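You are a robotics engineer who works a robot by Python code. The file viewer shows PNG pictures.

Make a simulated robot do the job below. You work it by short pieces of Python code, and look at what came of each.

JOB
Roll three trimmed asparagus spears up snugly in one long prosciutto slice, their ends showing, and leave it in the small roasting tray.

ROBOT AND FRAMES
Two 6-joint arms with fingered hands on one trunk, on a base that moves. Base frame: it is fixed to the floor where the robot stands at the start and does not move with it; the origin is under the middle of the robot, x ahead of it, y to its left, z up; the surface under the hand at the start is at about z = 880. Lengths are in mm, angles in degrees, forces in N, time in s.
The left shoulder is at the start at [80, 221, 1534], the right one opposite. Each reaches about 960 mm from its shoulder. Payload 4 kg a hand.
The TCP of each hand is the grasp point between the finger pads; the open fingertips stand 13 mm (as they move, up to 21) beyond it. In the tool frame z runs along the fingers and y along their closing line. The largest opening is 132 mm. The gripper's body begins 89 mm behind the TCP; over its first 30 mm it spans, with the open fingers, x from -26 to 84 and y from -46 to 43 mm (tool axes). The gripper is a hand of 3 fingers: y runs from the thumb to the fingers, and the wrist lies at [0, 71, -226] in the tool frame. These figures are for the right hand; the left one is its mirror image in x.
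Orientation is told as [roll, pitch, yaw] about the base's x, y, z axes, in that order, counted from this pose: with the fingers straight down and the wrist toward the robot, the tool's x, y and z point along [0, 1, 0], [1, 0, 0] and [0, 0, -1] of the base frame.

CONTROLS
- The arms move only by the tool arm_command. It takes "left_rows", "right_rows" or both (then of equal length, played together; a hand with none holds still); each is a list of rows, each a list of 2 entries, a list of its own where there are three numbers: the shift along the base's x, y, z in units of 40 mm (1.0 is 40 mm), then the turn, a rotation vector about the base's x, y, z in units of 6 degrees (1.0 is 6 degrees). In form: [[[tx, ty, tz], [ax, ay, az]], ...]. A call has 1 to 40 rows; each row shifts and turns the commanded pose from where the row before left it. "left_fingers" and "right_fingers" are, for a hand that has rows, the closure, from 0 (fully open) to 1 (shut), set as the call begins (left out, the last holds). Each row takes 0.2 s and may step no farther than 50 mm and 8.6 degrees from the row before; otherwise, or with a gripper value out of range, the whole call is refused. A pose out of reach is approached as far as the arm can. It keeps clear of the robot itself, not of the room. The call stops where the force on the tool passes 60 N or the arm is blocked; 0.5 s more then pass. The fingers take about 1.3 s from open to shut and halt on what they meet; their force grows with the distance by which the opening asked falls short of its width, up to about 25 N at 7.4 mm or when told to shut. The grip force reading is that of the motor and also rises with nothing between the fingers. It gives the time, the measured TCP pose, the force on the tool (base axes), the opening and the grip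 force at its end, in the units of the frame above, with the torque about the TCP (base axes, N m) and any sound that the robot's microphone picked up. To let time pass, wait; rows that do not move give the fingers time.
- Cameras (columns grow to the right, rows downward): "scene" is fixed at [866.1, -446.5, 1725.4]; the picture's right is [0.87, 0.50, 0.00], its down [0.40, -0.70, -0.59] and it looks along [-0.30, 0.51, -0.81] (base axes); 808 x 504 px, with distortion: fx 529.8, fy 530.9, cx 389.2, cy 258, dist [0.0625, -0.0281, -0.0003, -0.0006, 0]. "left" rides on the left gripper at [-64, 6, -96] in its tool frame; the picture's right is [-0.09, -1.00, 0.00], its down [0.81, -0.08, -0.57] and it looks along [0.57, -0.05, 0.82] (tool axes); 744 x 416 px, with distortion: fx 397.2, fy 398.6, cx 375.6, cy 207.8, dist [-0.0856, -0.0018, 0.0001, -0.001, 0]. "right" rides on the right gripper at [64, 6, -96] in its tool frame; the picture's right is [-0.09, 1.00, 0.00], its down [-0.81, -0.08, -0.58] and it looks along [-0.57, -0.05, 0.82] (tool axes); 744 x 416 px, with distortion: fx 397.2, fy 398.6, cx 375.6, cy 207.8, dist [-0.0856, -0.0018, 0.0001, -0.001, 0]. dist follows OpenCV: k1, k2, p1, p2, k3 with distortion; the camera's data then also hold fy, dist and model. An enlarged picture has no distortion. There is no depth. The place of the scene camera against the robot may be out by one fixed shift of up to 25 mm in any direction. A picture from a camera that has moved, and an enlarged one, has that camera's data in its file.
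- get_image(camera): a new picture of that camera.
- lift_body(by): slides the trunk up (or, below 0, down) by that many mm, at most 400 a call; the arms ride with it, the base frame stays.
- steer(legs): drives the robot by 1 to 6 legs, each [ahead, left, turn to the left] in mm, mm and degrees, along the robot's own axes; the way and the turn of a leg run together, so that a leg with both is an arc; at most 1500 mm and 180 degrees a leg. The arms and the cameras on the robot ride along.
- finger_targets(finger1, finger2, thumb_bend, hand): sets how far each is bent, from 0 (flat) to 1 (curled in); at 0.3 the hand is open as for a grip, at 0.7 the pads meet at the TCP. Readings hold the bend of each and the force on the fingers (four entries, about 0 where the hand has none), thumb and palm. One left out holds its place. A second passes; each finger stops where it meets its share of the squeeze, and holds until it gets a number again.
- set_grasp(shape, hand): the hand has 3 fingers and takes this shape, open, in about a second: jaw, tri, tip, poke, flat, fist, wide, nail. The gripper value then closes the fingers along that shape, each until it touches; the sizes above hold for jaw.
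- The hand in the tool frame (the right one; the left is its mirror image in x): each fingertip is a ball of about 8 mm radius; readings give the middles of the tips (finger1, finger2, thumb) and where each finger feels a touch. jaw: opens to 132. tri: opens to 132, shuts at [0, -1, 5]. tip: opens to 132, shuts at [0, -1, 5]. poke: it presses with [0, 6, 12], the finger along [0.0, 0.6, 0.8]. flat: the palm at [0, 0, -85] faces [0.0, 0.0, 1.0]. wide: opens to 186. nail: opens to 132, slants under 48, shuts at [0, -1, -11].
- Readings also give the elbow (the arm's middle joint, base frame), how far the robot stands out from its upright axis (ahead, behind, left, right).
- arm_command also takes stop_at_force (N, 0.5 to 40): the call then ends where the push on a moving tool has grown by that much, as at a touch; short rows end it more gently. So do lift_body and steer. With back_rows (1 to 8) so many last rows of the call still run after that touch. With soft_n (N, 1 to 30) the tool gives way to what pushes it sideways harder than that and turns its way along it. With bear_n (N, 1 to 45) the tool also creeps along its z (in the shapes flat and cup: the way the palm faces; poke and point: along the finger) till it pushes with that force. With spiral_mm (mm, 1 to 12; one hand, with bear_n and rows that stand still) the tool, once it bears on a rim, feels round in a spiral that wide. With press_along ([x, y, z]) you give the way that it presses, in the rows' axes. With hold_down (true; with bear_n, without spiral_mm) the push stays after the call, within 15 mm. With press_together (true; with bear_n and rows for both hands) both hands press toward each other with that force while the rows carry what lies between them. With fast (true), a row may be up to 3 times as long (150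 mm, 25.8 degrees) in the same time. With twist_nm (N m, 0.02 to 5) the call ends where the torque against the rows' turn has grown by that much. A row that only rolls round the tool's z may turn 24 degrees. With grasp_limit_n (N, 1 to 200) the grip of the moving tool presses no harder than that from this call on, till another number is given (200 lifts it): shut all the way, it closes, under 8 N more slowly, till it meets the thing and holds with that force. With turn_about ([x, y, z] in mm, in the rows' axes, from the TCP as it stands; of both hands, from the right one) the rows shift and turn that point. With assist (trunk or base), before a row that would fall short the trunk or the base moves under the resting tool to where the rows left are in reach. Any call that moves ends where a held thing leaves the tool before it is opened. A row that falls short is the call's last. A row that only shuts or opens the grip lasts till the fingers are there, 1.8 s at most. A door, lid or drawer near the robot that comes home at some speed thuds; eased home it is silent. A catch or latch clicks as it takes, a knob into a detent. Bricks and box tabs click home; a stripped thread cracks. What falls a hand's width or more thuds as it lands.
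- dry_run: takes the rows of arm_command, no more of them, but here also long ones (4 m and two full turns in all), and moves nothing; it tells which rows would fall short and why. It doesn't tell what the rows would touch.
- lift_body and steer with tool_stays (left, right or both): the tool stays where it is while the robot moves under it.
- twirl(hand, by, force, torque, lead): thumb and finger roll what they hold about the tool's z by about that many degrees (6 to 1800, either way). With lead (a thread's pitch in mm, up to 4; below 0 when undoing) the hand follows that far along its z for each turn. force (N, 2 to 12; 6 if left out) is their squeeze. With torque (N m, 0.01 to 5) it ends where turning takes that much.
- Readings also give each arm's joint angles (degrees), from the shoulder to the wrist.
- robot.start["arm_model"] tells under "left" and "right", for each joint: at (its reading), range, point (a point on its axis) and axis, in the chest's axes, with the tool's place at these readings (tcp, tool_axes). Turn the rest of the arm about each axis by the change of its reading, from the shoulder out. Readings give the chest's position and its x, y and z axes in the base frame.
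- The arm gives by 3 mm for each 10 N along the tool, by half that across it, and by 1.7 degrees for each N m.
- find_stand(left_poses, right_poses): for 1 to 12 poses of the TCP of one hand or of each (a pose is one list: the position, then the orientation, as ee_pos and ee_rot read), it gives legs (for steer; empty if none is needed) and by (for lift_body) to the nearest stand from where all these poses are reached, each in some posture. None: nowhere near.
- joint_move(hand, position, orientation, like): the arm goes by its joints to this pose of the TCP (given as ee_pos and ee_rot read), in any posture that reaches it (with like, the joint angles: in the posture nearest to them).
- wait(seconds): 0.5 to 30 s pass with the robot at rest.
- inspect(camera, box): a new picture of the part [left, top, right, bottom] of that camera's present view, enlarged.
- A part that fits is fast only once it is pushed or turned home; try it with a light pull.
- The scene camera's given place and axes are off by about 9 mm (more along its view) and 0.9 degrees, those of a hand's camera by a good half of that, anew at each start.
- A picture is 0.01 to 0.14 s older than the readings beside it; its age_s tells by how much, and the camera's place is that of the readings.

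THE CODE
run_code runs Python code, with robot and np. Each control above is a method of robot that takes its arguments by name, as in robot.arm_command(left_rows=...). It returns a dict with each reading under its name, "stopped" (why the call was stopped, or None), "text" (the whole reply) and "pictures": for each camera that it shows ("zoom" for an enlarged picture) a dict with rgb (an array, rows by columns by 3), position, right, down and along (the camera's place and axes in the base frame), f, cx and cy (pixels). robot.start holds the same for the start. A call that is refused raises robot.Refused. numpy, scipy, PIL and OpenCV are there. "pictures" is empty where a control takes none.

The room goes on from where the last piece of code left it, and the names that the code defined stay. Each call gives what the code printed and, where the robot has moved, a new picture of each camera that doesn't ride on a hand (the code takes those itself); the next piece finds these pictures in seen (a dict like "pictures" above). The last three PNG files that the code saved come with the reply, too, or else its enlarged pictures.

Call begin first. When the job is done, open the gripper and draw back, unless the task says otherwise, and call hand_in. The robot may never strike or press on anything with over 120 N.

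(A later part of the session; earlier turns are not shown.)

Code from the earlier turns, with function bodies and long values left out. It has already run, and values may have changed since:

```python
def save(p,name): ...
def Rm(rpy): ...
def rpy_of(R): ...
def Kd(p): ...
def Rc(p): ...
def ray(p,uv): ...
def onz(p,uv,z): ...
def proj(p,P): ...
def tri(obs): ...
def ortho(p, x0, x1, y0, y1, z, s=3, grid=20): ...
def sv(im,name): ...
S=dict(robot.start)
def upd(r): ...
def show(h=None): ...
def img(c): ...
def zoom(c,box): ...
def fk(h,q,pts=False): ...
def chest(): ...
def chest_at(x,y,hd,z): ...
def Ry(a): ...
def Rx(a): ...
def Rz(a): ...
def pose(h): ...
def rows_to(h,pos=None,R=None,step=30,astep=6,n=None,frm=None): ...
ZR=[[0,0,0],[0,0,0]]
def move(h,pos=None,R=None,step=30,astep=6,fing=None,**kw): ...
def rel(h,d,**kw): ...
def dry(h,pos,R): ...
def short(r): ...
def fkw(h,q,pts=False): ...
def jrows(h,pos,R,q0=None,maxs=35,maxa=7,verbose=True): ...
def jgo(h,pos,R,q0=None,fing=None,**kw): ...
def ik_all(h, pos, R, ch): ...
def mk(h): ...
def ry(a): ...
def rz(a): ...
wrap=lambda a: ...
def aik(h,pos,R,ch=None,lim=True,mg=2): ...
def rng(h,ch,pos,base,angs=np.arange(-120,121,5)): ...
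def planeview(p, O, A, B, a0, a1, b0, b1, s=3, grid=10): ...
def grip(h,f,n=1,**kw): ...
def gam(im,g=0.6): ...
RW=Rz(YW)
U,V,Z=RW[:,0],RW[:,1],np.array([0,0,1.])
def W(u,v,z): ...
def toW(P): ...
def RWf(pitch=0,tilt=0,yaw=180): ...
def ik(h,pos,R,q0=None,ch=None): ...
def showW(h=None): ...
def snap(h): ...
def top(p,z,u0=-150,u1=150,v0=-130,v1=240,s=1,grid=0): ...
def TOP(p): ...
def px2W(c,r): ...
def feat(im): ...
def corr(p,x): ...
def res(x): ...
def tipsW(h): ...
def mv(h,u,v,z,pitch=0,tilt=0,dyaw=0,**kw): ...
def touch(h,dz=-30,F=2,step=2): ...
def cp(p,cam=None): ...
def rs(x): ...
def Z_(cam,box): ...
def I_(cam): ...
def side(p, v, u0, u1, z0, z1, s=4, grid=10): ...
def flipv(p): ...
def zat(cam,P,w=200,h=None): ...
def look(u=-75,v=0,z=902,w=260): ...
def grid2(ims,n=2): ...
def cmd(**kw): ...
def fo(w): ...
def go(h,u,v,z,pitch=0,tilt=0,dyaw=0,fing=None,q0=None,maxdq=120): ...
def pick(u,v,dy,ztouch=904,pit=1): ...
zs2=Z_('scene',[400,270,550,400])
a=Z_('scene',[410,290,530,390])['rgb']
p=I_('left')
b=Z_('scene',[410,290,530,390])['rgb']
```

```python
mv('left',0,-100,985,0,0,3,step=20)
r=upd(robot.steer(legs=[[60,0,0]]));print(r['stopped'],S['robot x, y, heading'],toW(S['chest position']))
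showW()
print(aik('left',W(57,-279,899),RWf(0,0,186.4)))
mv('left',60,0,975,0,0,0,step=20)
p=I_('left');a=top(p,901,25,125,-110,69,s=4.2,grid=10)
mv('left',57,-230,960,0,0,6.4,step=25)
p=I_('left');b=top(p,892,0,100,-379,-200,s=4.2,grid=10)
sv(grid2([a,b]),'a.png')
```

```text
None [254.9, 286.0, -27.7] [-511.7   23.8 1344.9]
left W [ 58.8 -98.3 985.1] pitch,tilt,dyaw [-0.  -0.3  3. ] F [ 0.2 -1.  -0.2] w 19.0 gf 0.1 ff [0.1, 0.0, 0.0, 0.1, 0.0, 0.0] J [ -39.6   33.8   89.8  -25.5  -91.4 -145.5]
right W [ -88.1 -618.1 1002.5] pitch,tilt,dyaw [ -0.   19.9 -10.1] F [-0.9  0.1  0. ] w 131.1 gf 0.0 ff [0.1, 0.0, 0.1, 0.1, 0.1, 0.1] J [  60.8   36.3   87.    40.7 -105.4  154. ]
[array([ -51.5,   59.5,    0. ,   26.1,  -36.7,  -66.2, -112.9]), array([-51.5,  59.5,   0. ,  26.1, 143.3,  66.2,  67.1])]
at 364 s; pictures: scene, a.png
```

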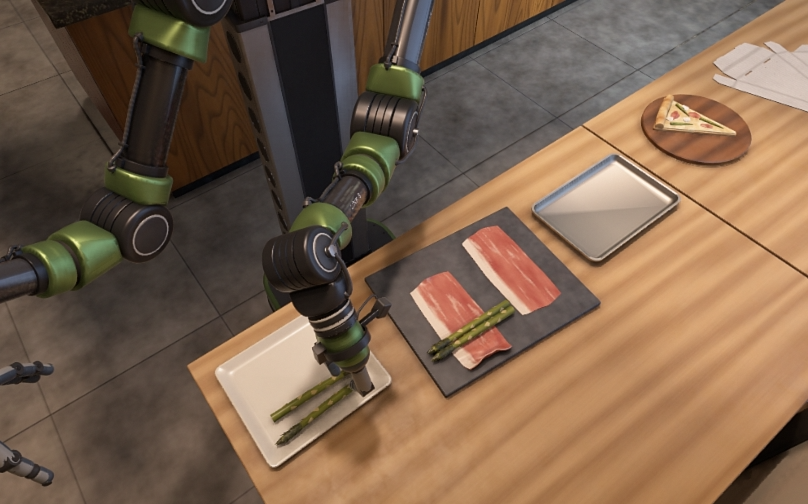

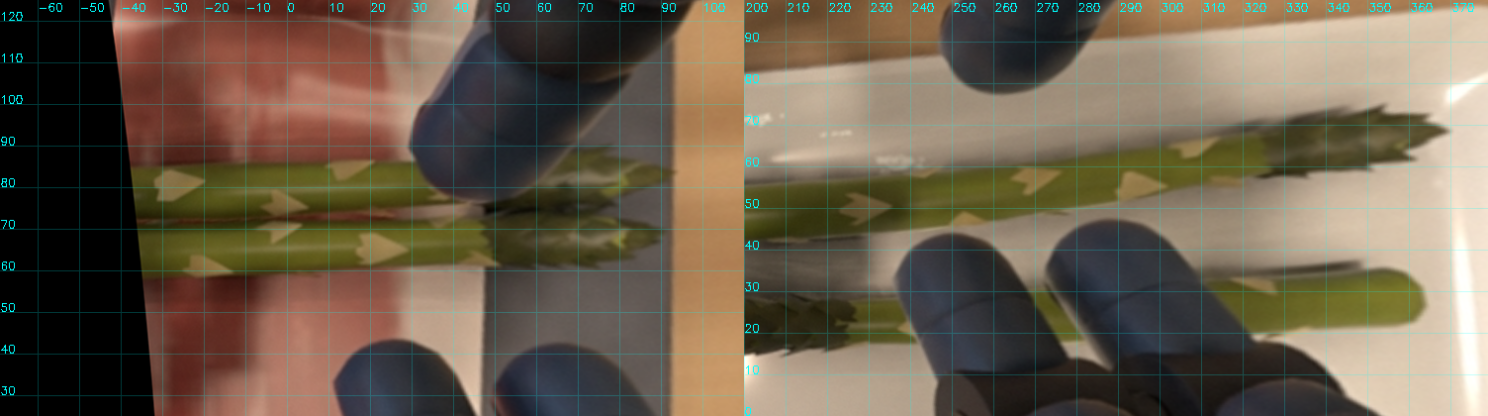

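```python
mv('left',56,-279,925,1,0,6.8,step=12);showW('left')
a,r=pick(56,-279,6.8,pit=1)
if not r['extra']: r=rel('left',[0,0,25],step=8);showW('left')
p=I_('left')
sv(grid2([a,flipv(p)]),'a.png')
```

```text
left W [  56.3 -279.9  924.9] pitch,tilt,dyaw [1.1 0.3 6.8] F [-0.2 -0.1  0.5] w 19.0 gf 0.1 ff [0.0, 0.0, 0.1, 0.0, 0.0, 0.1] J [ -51.7   58.    34.3  -34.3  -72.7 -117. ]
NOTE: ["stopped in row 9 (left hand): the force on the tool changed by as much as was asked; the commanded pose now lies on the row's line, as far along as the tool got"]
touch [[  35.9 -268.4  897.4]
 [  38.4 -292.9  896.9]
 [  73.6 -276.3  897.3]]
left W [  56.8 -279.2  902. ] pitch,tilt,dyaw [0.8 0.1 7. ] F [ 0.4  0.1 -0.3] w 9.0 gf 5.1 ff [2.2, 2.6, 0.0, 0.0, 5.0, 0.0] J [ -51.7   58.8   28.8  -35.4  -68.6 -114. ]
[[  42.7 -268.8  897.5]
 [  44.8 -293.5  897.3]
 [  69.6 -276.8  898.1]]
left W [  56.  -278.7  916.4] pitch,tilt,dyaw [0.8 0.  7. ] F [ 0.2 -0.7 -0.1] w 9.0 gf 4.6 ff [2.1, 2.7, 0.1, 0.0, 5.0, 0.0] J [ -51.7   57.8   33.3  -34.7  -71.5 -116. ]
left W [  55.2 -277.8  942.4] pitch,tilt,dyaw [0.8 0.1 6.9] F [ 0.6  0.4 -1. ] w 9.0 gf 5.1 ff [2.2, 2.6, 0.0, 0.1, 4.8, 0.1] J [ -51.7   56.9   39.3  -33.9  -75.6 -119.1]
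at 376 s; pictures: scene, a.png
```

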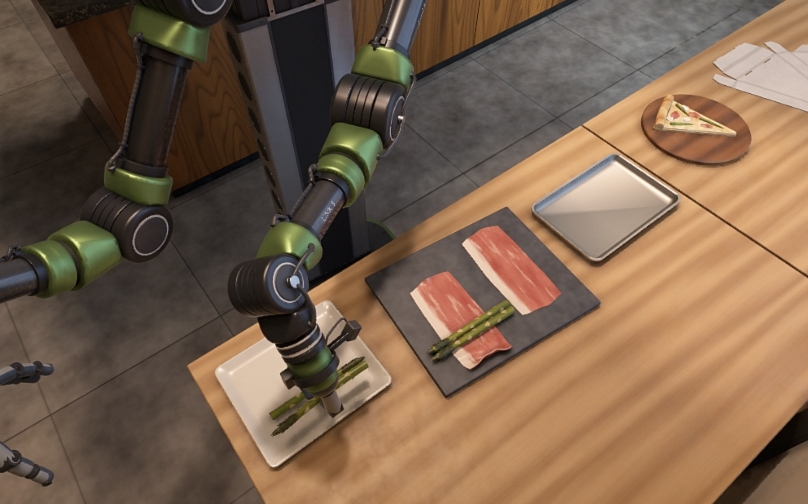

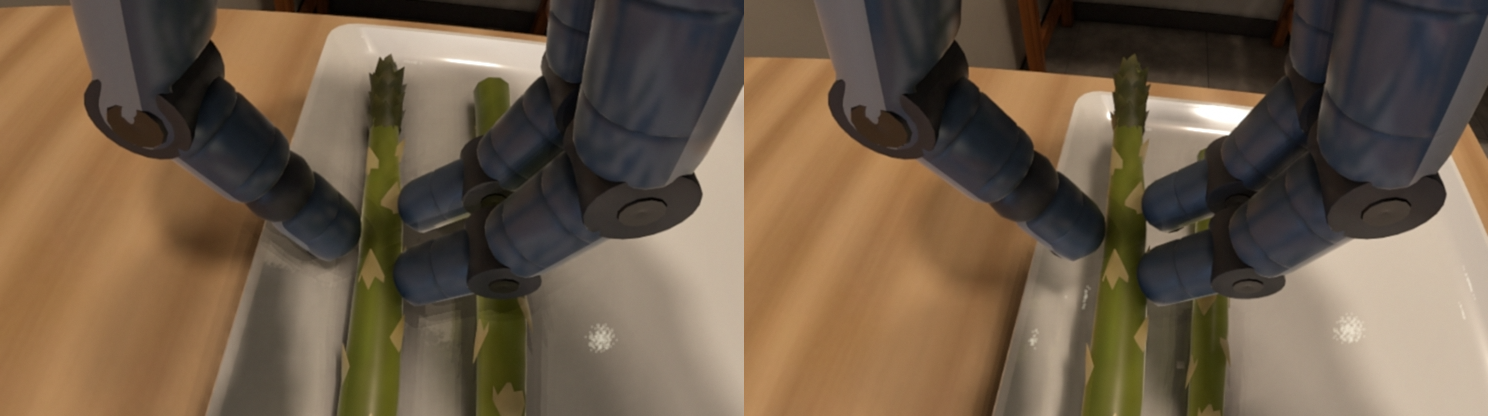

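```python
r=mv('left',73.5,-1,940,1,0,2,step=15)
r=mv('left',73.5,-1,927,1,0,2,step=5);showW('left')
p=I_('left');sv(top(p,917,25,125,-110,60,s=5,grid=10),'o.png')
zs2=Z_('scene',[410,290,530,390]);save(zs2,'s.png')
```

```text
left W [ 74.7  -2.2 926.5] pitch,tilt,dyaw [ 0.8 -0.1  2.2] F [ 0.7  0.2 -0.8] w 7.2 gf 4.9 ff [2.2, 2.2, 0.0, 0.0, 4.4, 0.1] J [ -29.6   24.5   95.   -19.3  -84.9 -152.7]
at 382 s; pictures: scene, o.png, s.png
```

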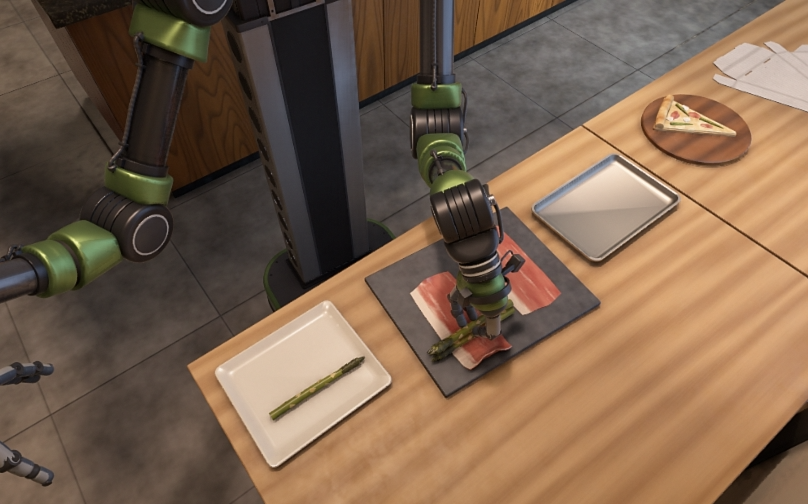

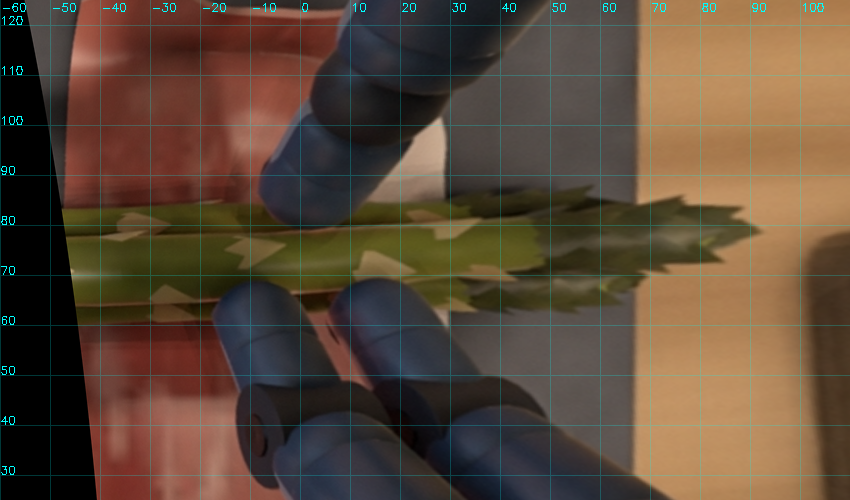

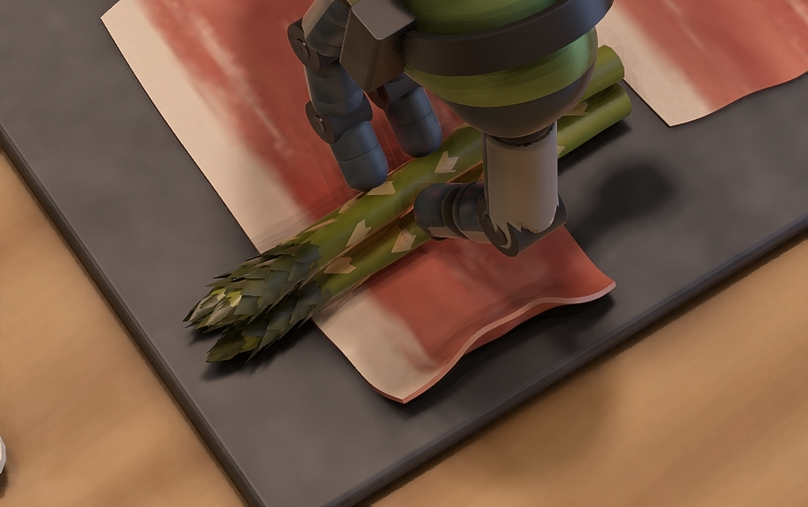

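```python
mv('left',74.2,-1,922.8,1,0,0.7,step=1.5);showW('left')
cmd(left_rows=[ZR]*4,left_fingers=fo(18));showW('left')
a=Z_('scene',[410,290,530,390])['rgb']
rel('left',[0,0,35],step=5)
upd(robot.wait(seconds=2))
p=I_('left');b=Z_('scene',[410,290,530,390])['rgb']
sv(grid2([a,b,top(p,905,25,125,-110,69,s=4.2,grid=10)]),'a.png')
```

```text
left W [ 74.4   1.  924.8] pitch,tilt,dyaw [ 1.  -0.1  0.5] F [-0.2  0.4  0.7] w 9.2 gf 5.1 ff [2.9, 2.6, 0.0, 0.0, 5.4, 0.0] J [ -29.3   24.1   95.1  -18.3  -84.2 -154. ]
left W [ 74.1   1.  924.3] pitch,tilt,dyaw [ 1.1 -0.1  0.5] F [-0.5  0.2  0.9] w 19.7 gf 0.0 ff [0.0, 0.0, 0.0, 0.1, 0.0, 0.0] J [ -29.3   24.    95.1  -18.3  -84.2 -154. ]
at 389 s; pictures: scene, a.png
```

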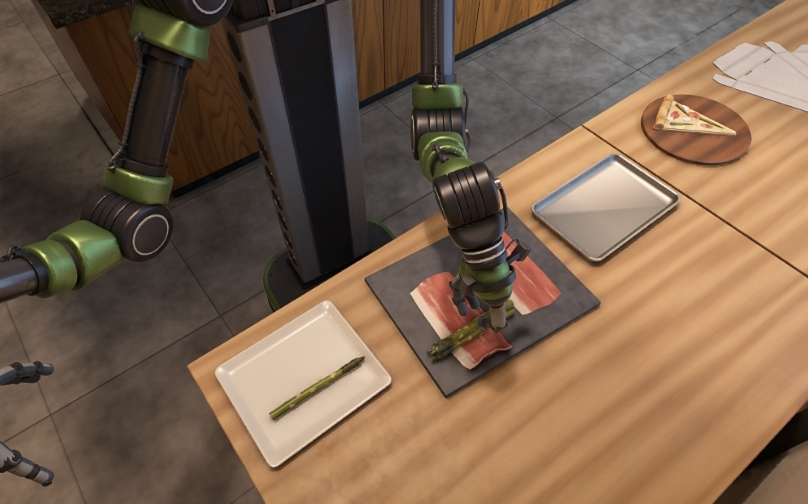

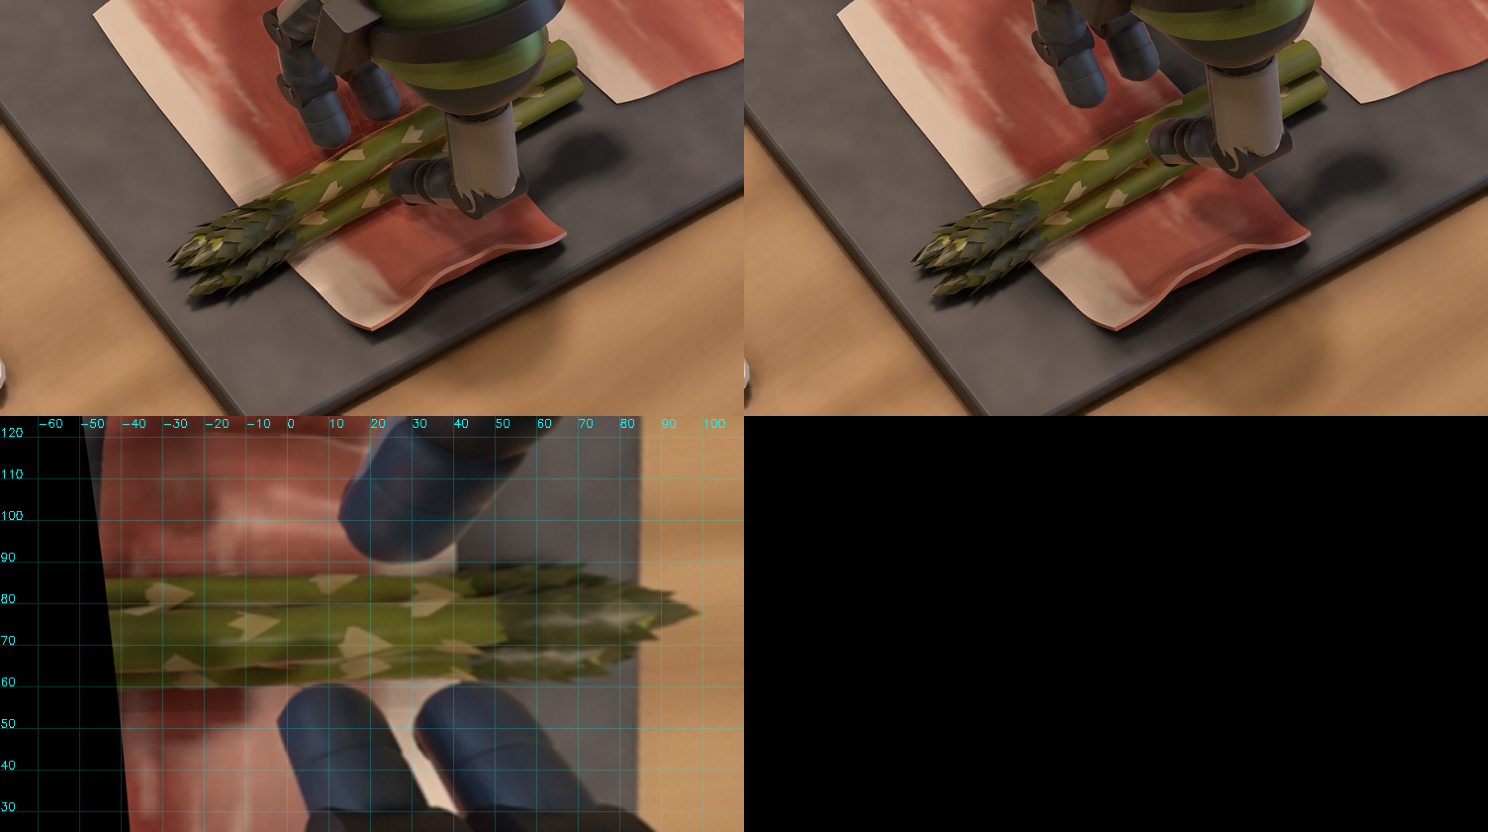

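```python
def handpts(h,p,R):
    sx=1 if h=='right' else -1
    L=[[x*sx,y,z] for x in(-28,28) for y in (-84,82) for z in (13,-60)]+[[x*sx,y,z] for x in (-26,84) for y in (-46,43) for z in(-89,-125)]+[[0,71,-226]]
    return np.array([toW(p+R@np.array(l)) for l in L])
def chk(h,u,v,z,pitch=0,tilt=0,dyaw=0,q0=None):
    rows,PP,RR=jrows(h,W(u,v,z),RWf(pitch,tilt,180+dyaw),q0)
    A=np.array([handpts(h,p,R) for p,R in zip(PP,RR)])
    print('min z',A[...,2].min(1)[::3],'v range',A[...,1].min(),A[...,1].max())
mv('left',90,20,990,0,0,0,step=20)
print(aik('right',W(40,-330,1060),RWf(0,28,180)),aik('right',W(72,-160,940),RWf(0,28,180)),aik('right',W(-60,-160,940),RWf(0,28,180)))
chk('right',40,-330,1080,0,28,0,q0=[0,30,0,90,-150,70,0])
```

```text
[array([  30.7,   28.8,    0. ,  108.4, -139. ,  103.8,    2.2])] [array([   9.4,   15.1,    0. ,  106.4, -152.5,   81.7,    7.1])] [array([  13.2,   -3.1,    0. ,  129.3, -150.3,   87.3,    6.5])]
q [  30.7   30.8    0.   109.1 -138.5  105.9    4. ] n 56 minz 999.0
min z [ 976.1  982.2  987.1 1011.  1058.9 1127.7 1210.7 1243.2 1246.4 1249.5 1252.7 1255.9 1259.  1262.2 1226.6 1194.  1158.6 1106.7 1069. ] v range -883.8114058746729 -252.95876330541398
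at 390 s; pictures: scene
```

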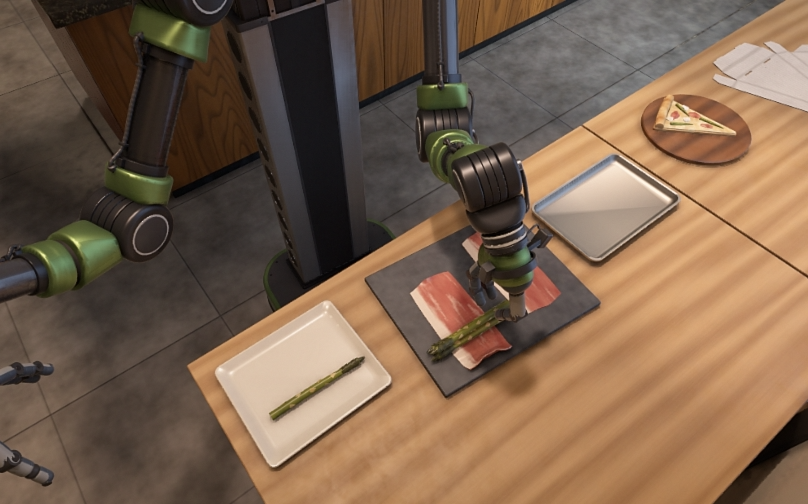

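```python
go('right',40,-330,1080,0,28,0,q0=[0,30,0,90,-150,70,0],maxdq=250)
go('right',72,-200,965,0,33,0);showW()
mv('left',72,0,975,0,0,0,step=20)
ims=[]
for f,t in [(0.3,0.3),(1.0,0.3),(0.85,0.45),(0.1,0.9),(0.3,0.9),(0.45,0.9)]:
    r=upd(robot.finger_targets(finger1=f,finger2=f,thumb_bend=t,hand='left'))
    print(f,t,S['left_fingertips'],S['left_bend'])
    p=I_('right');ims.append(gam(side(p,-6,-40,170,920,1060,s=2.3)))
sv(np.vstack([np.hstack(ims[:3]),np.hstack(ims[3:])]),'f.png')
upd(robot.set_grasp(shape='jaw',hand='left'));
```

```text
left W [ 88.2  21.6 990.9] pitch,tilt,dyaw [0.1 0.2 0.1] F [-0.7  0.9 -0.5] w 19.7 gf 0.0 ff [0.1, 0.1, 0.0, 0.0, 0.0, 0.0] J [ -26.9   28.8   99.7  -17.   -91.7 -159.5]
right W [  72.4 -198.4  965.4] pitch,tilt,dyaw [-0.5 32.6  0. ] F [ 0.2 -1.  -0.5] w 131.1 gf 0.1 ff [0.0, 0.0, 0.0, 0.0, 0.0, 0.1] J [  16.5   17.   107.  -144.6   86.3    5.6]
0.3 0.3 [[-12.0, 33.8, 8.1], [12.1, 34.7, 8.3], [0.0, -42.9, 7.7]] [0.53, 0.53, 0.42]
1.0 0.3 [[-11.5, 16.7, 4.7], [11.6, 16.7, 4.8], [0.6, -63.5, 7.4]] [0.65, 0.65, 0.33]
0.85 0.45 [[-11.6, -1.0, -2.8], [11.7, -0.8, -2.8], [-0.3, -58.4, 4.3]] [0.76, 0.75, 0.38]
0.1 0.9 [[-11.9, 14.3, 4.2], [11.6, 14.1, 5.1], [-0.2, -29.3, 5.7]] [0.67, 0.66, 0.59]
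0.3 0.9 [[-12.7, 34.3, 7.7], [11.9, 34.3, 9.2], [-0.8, -3.3, -2.9]] [0.53, 0.53, 0.68]
0.45 0.9 [[-11.8, 47.7, 6.4], [12.3, 46.0, 5.8], [0.1, 15.1, -12.1]] [0.46, 0.47, 0.9]
at 415 s; pictures: scene, f.png
```

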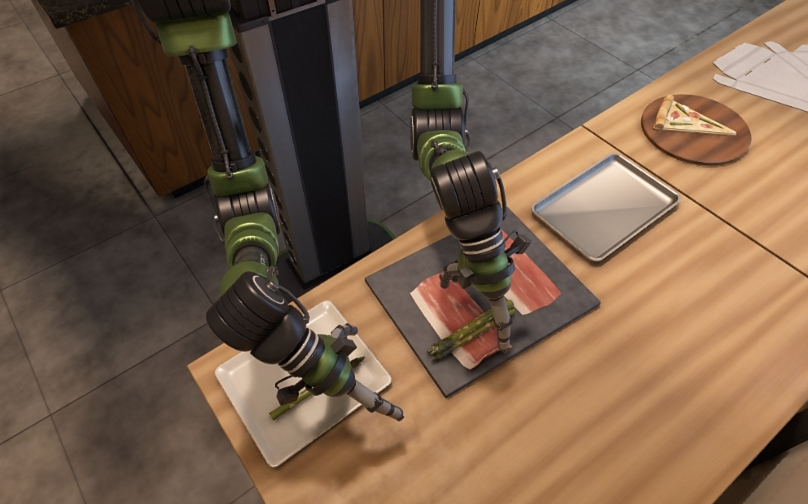

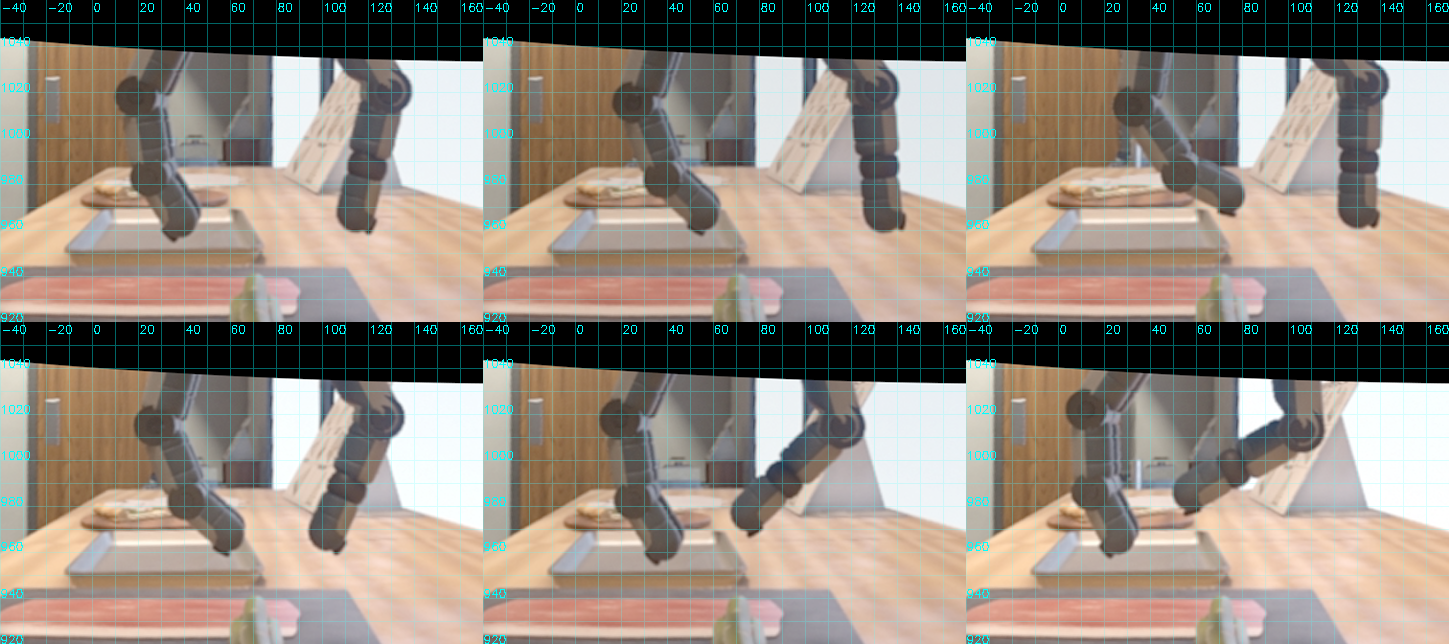

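```python
mv('right',80,-140,925,0,38,0)
grip('left',fo(85),3)
def tiploc(h,n=1): return np.array(S[h+'_fingertips'],float)
TL={}
TL['left']=tiploc('left');print(TL['left'])
def tipto(h,which,u,v,z,pitch=0,tilt=0,dyaw=0,step=3,**kw):
    L=TL[h];l=L[2] if which=='t' else (L[0]+L[1])/2
    R=RWf(pitch,tilt,180+dyaw)
    return move(h,W(u,v,z)-R@l,R,step=step,astep=4,**kw)
def st(h='left'):
    t=tipsW(h);print(h,'thumb',t[2],'fing',(t[0]+t[1])/2,'F',np.array(S[h+'_ft_force'])@RW,'ff',S[h+'_finger forces'])
def look(u=85,v=-20,z=908,w=200): return flipv(zat('right',W(u,v,z),w))
tipto('left','t',138,-2,930,10,step=15)
tipto('left','t',137,-2,904,10,step=5);st()
ims=[look(100)]
for u,z in [(127,904),(119,904.5),(113,908)]:
    tipto('left','t',u,-2,z,10,step=2);st();ims.append(look(100))
sv(grid2(ims),'a.png')
```

```text
[[-11.6  50.9   5.1]
 [ 12.1  51.9   5.6]
 [ -0.8 -51.5   4.4]]
left thumb [134.3  -2.2 904.2] fing [ 32.9  -3.3 921.5] F [ 0.1  0.3 -0.3] ff [0.1, 0.1, 0.0, 0.0, 0.0, 0.0]
left thumb [129.1  -1.3 904.4] fing [ 27.5  -2.2 920.8] F [-0.6 -0.1 -0.6] ff [0.0, 0.1, 0.0, 0.0, 0.1, 0.1]
left thumb [119.   -1.1 905.9] fing [ 17.5  -2.1 923. ] F [ 1.  -0.7  0.5] ff [0.0, 0.1, 0.0, 0.0, 0.1, 0.0]
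left thumb [112.5  -2.1 907.9] fing [ 10.8  -3.1 924.1] F [0.2 0.9 0.1] ff [0.1, 0.1, 0.1, 0.1, 0.1, 0.0]
at 426 s; pictures: scene, a.png
```

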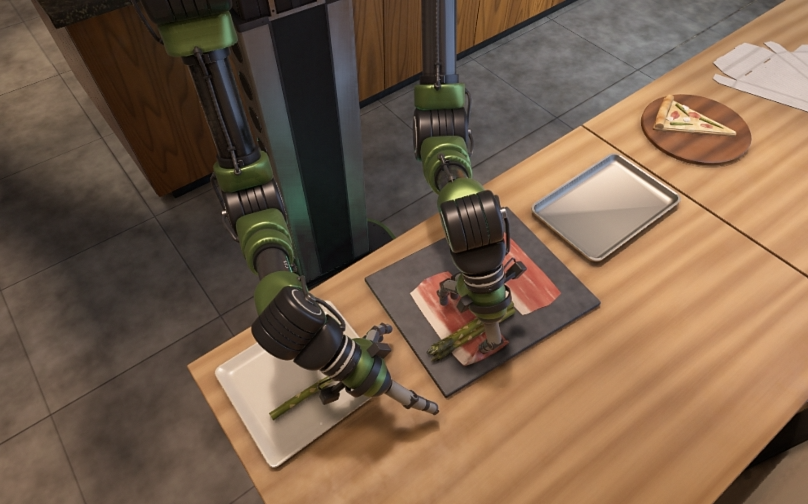

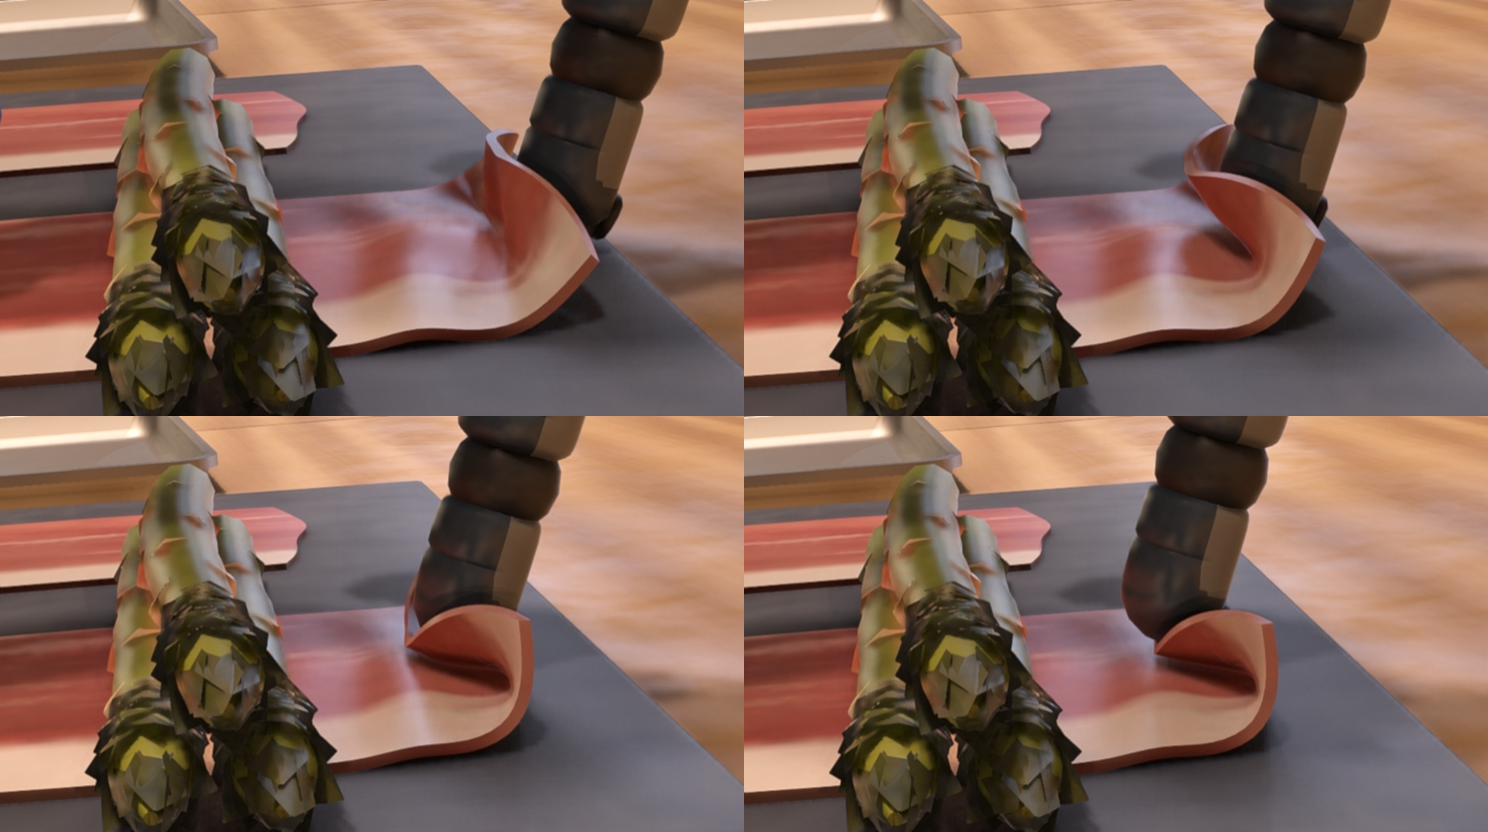

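```python
tipto('left','t',122,-2,925,10,step=4)
tipto('left','t',135,-2,960,5,step=10)
pR=zat('right',W(100,-10,905),200)
pL=I_('left')
sv(grid2([flipv(pR),side(pR,-2,55,145,880,930,s=8.3,grid=5),top(pL,900,60,150,-90,70,s=4.6,grid=10),Z_('scene',[430,310,530,390])['rgb']]),'a.png')
```

```text
at 428 s; pictures: scene, a.png
```

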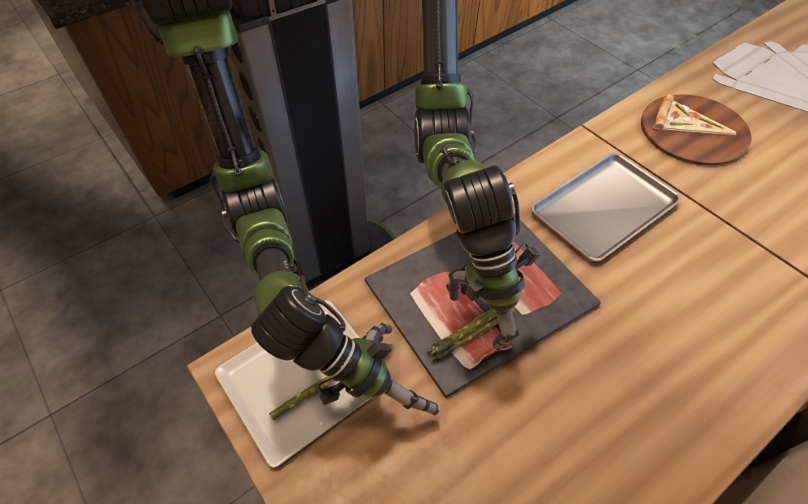

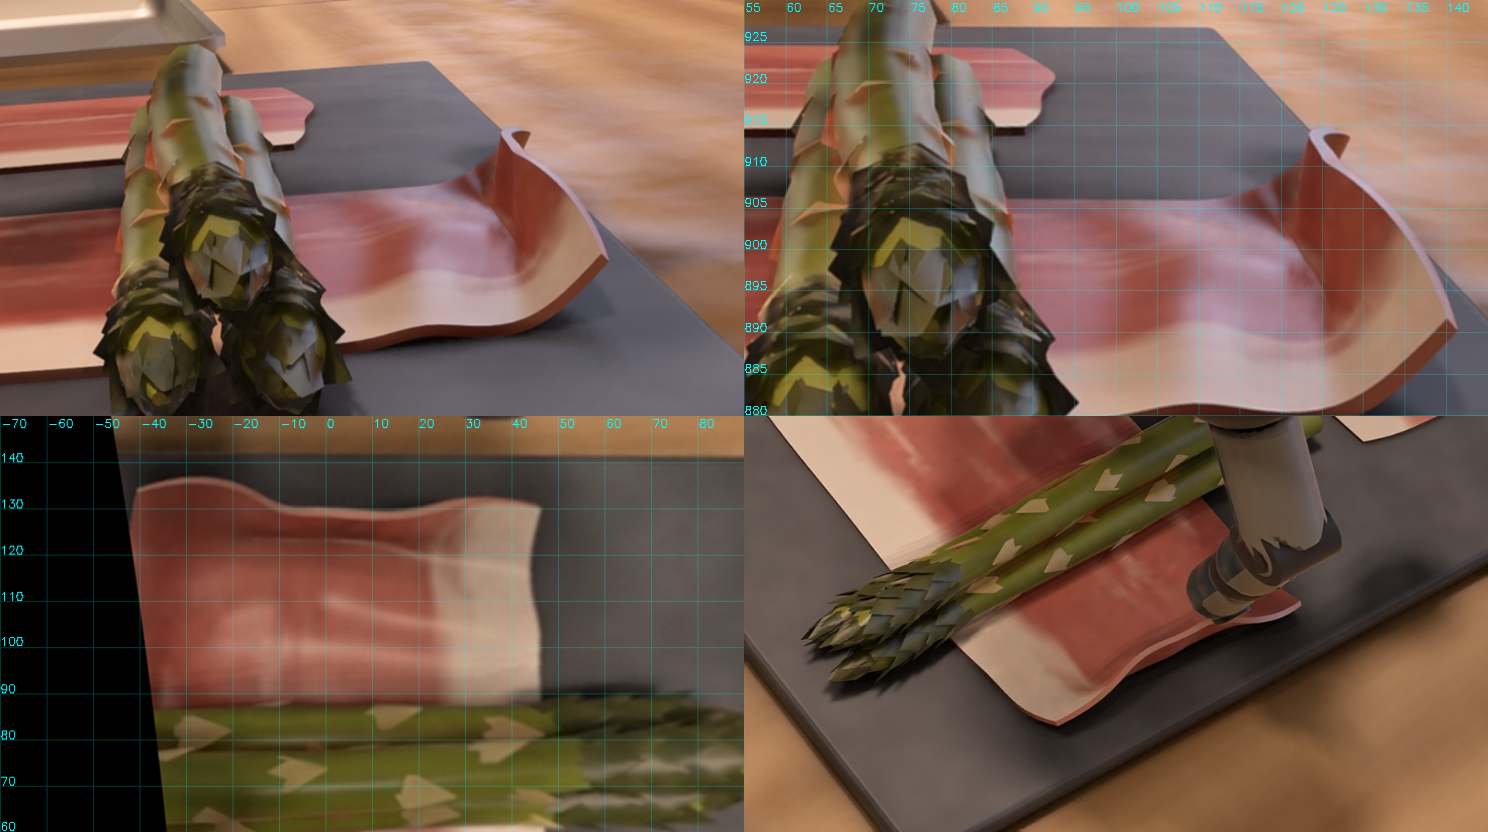

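```python
path=[(125.5,905,8),(120.5,924,-5),(104,939,-15),(82,943,-30),(64.5,936.5,-45),(57,929,-55),(20,935,-55)]
for u,z,p in path: print(u,z,p,aik('left',W(u,-2,z+4),RWf(p,0,180)))
for a in [(150,-2,930,5,0,0),(100,-2,920,5,0,0),(0,-2,920,5,0,0),(150,-150,1050,0,0,-20)]:
    print(a,aik('right',W(*a[:3]),RWf(a[3],a[4],180+a[5])))
mv('left',125.5,-2,935,8,0,0,step=10,fing=fo(12))
mv('left',125.5,-2,916,8,0,0,step=5);st()
ims=[look(105)]
r=touch('left',-8,1.0,0.7);st();showW('left')
ims.append(look(105))
sv(grid2(ims),'a.png')
```

```text
125.5 905 8 [array([ -25.5,   35.2,    0. ,   74.6,  -13.4,  -80.3, -155.8])]
120.5 924 -5 [array([ -28.2,   27.6,    0. ,   88.3,  -20.2,  -75. , -154. ]), array([-28.2,  27.6,   0. ,  88.3, 159.8,  75. ,  26. ])]
104 939 -15 [array([ -31.1,   20.7,    0. ,   98.5,  -26.7,  -70.2, -151.5]), array([-31.1,  20.7,   0. ,  98.5, 153.3,  70.2,  28.5])]
82 943 -30 [array([ -35.9,   10.5,    0. ,  106.7,  -40.3,  -58.2, -142.3]), array([-35.9,  10.5,   0. , 106.7, 139.7,  58.2,  37.7])]
64.5 936.5 -45 [array([ -40.5,    1.8,    0. ,  107.5,  -63.1,  -46.4, -122.3]), array([-40.5,   1.8,   0. , 107.5, 116.9,  46.4,  57.7])]
57 929 -55 [array([ -42.8,   -2. ,    0. ,  104. ,  -84.9,  -42.7, -101.9]), array([-42.8,  -2. ,   0. , 104. ,  95.1,  42.7,  78.1])]
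20 935 -55 [array([ -47. ,   -5.8,    0. ,  109. ,  -85. ,  -46.9, -103. ]), array([-47. ,  -5.8,   0. , 109. ,  95. ,  46.9,  77. ])]
(150, -2, 930, 5, 0, 0) [array([ -19.5,   34.2,    0. ,   79.7,  -11.4,  -80.3, -161.9])]
(100, -2, 920, 5, 0, 0) [array([ -21.3,   26.6,    0. ,   90.7,  -12.3,  -84. , -160.9])]
(0, -2, 920, 5, 0, 0) [array([ -26.2,   13.9,    0. ,  110.1,  -14.9,  -91.5, -158.4])]
(150, -150, 1050, 0, 0, -20) [array([  -7.3,   36.3,    0. ,   97.5,  -17.5,  -96.4, -160.4])]
left thumb [140.3  -2.9 910. ] fing [111.2  -2.2 913. ] F [-0.3 -0.5 -1. ] ff [0.0, 0.0, 0.0, 0.0, 0.1, 0.0]
left thumb [140.6  -2.3 902.5] fing [111.4  -1.6 905.5] F [-0.6  0.   1.8] ff [0.1, 0.0, 0.0, 0.0, 0.9, 0.0]
left W [125.9  -2.1 908.7] pitch,tilt,dyaw [ 7.9 -0.1  0. ] F [-0.6  0.   1.8] w 11.4 gf 0.1 ff [0.1, 0.0, 0.0, 0.0, 0.9, 0.0] J [ -25.7   34.7   76.1  -13.3  -81.4 -155.9]
at 434 s; pictures: scene, a.png
```

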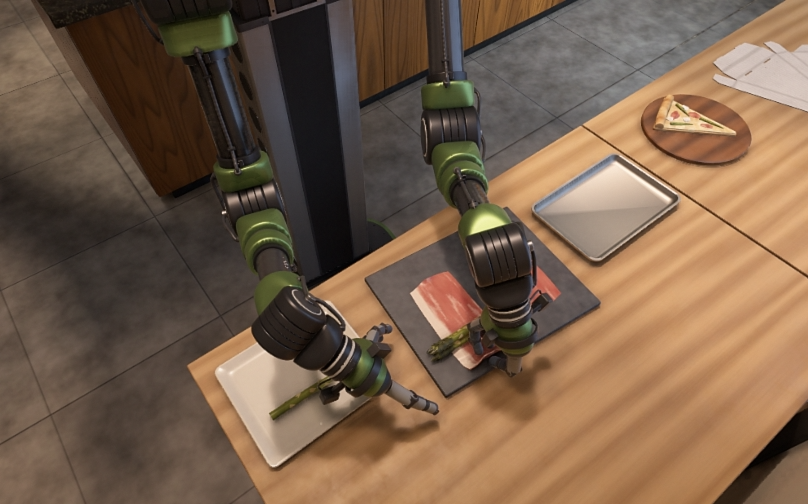

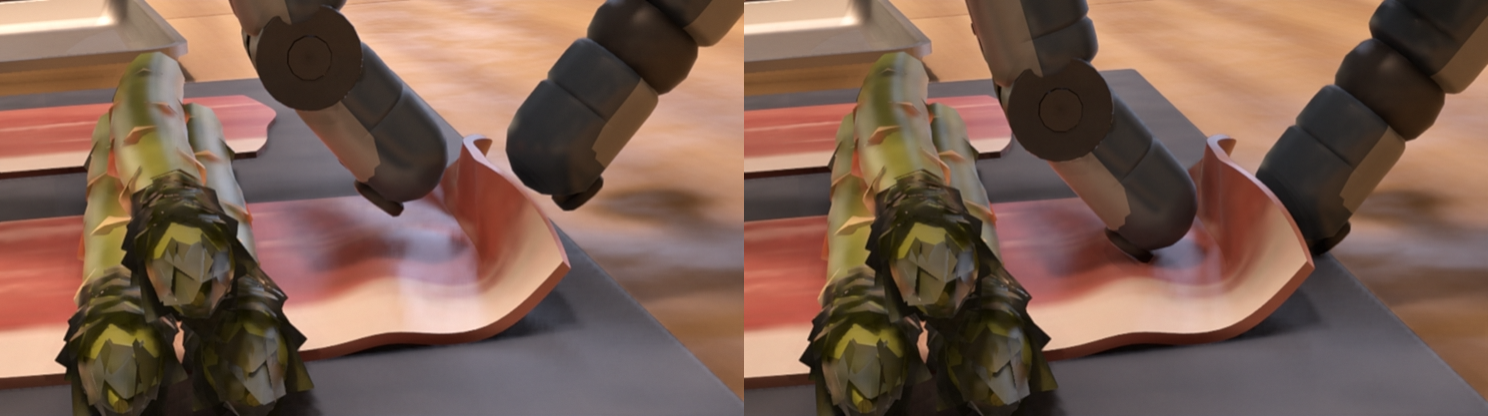

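```python
rel('left',-1.0*U+0.4*Z)
cmd(left_rows=[ZR]*5,left_fingers=1.0,grasp_limit_n=4);st();showW('left')
ims=[look(105)]
def pinchto(u,z,p,v=-2,step=2.5,h='left',l=(0,0,3.5),**kw):
    R=RWf(p,0,180);return move(h,W(u,v,z)-R@np.array(l,float),R,step=step,astep=2.5,**kw)
for u,z,p in [(122.5,914,2),(118.5,924,-5),(103,938,-15)]:
    r=pinchto(u,z,p);st();ims.append(look(100,-20,915,230))
    if r['extra']: break
sv(grid2(ims),'a.png')
```

```text
left thumb [132.1  -1.7 901.9] fing [119.2  -2.2 902.3] F [0.3 0.4 1. ] ff [0.0, 0.0, 0.1, 0.0, 0.9, 0.0]
left W [124.4  -2.  908.1] pitch,tilt,dyaw [ 7.9 -0.1  0. ] F [0.3 0.4 1. ] w 0.0 gf 4.7 ff [0.0, 0.0, 0.1, 0.0, 0.9, 0.0] J [ -25.8   34.5   76.5  -13.4  -81.6 -155.8]
left thumb [130.5  -1.3 911.6] fing [117.5  -1.8 910.8] F [-0.4 -0.   0. ] ff [0.1, 0.1, 0.0, 0.0, 0.0, 0.1]
left thumb [127.6  -2.4 923.3] fing [114.8  -2.9 920.9] F [0.8 0.1 0.1] ff [0.0, 0.0, 0.0, 0.0, 0.0, 0.1]
left thumb [112.1  -1.3 938.6] fing [100.   -1.8 933.9] F [-0.2 -0.2 -0.2] ff [0.1, 0.0, 0.0, 0.1, 0.1, 0.0]
at 441 s; pictures: scene, a.png
```

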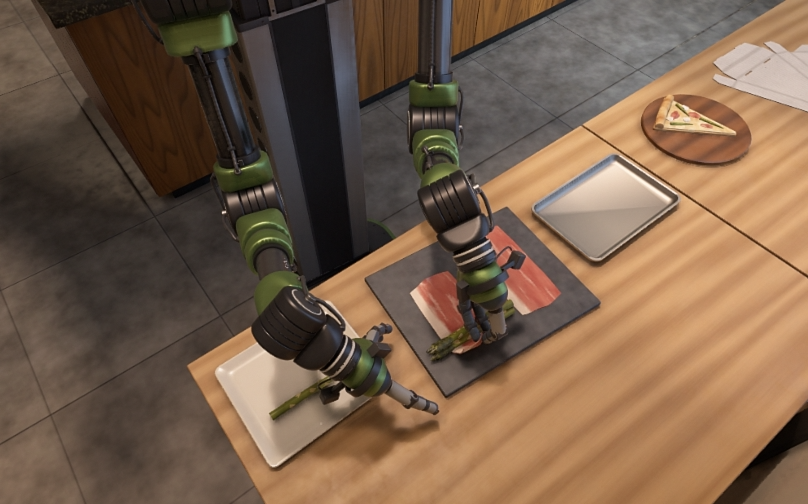

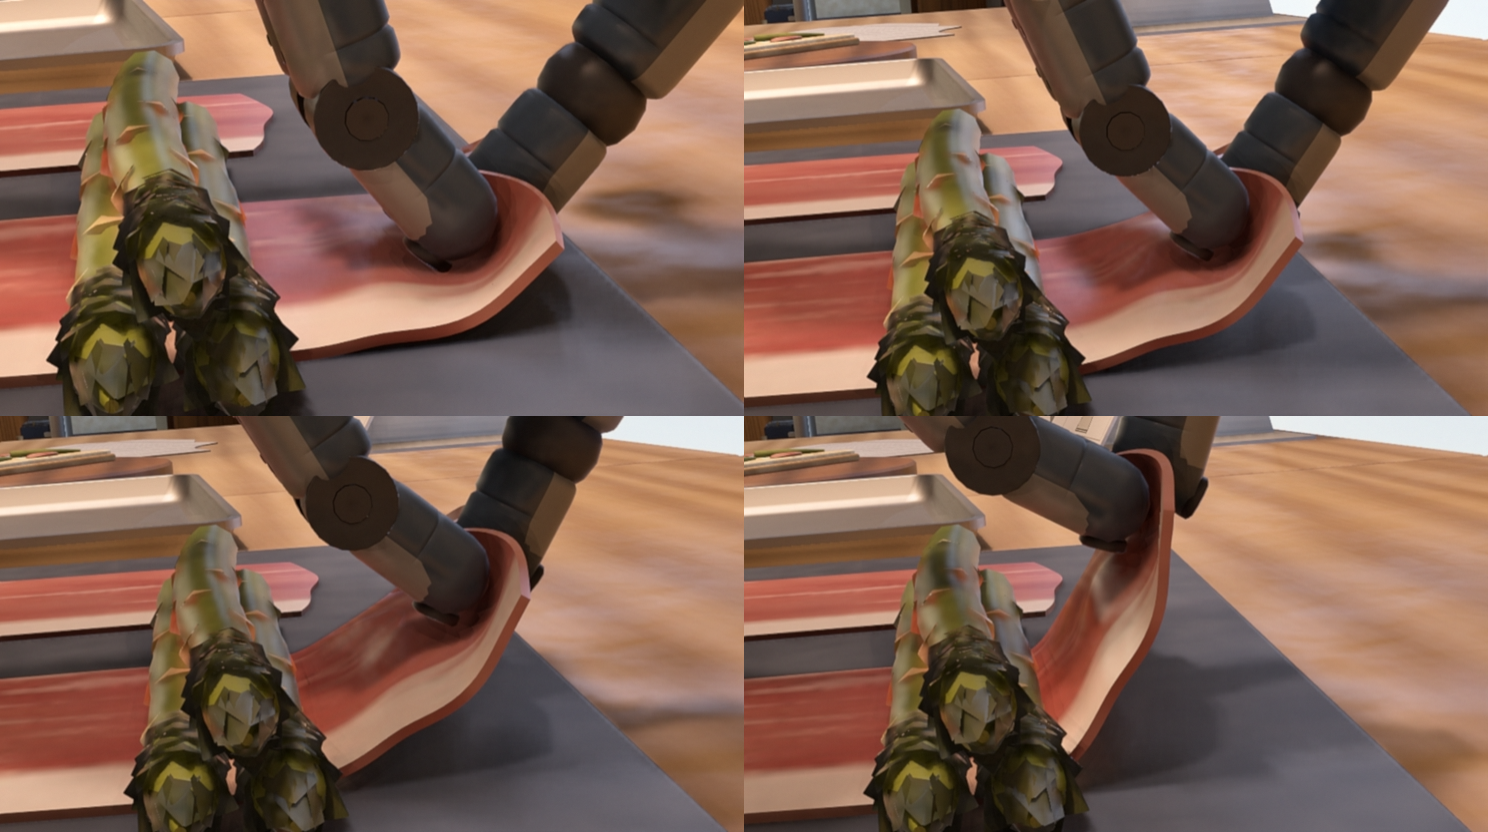

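```python
ims=[]
mv('right',68,-145,928,0,38,0)
for u,z,p in [(83,941,-30),(66,935,-45),(58,928,-54)]:
    r=pinchto(u,z,p);st();ims.append(look(70,-20,918,230))
    if r['extra']: break
ims.append(flipv(I_('left')))
sv(grid2(ims),'a.png');showW('left')
save(Z_('scene',[400,270,550,400]),'s.png')
```

```text
left thumb [ 92.6  -1.4 944.8] fing [ 82.1  -1.9 937.2] F [-0.8  0.2 -0.2] ff [0.1, 0.1, 0.1, 0.0, 0.0, 0.0]
left thumb [ 72.   -1.8 939.1] fing [ 63.9  -2.3 929. ] F [-0.4 -0.2  0.6] ff [0.0, 0.0, 0.0, 0.1, 0.1, 0.0]
left thumb [ 63.7  -1.7 934.6] fing [ 57.2  -2.2 923.3] F [0.8 0.6 0.2] ff [0.0, 0.0, 0.1, 0.0, 0.1, 0.1]
left W [ 54.6  -2.1 930.7] pitch,tilt,dyaw [-53.9   0.4   0.1] F [0.8 0.6 0.2] w 0.0 gf 4.2 ff [0.0, 0.0, 0.1, 0.0, 0.1, 0.1] J [ -43.5   -2.3  105.   -82.4  -43.9 -104.3]
at 448 s; pictures: scene, a.png, s.png
```

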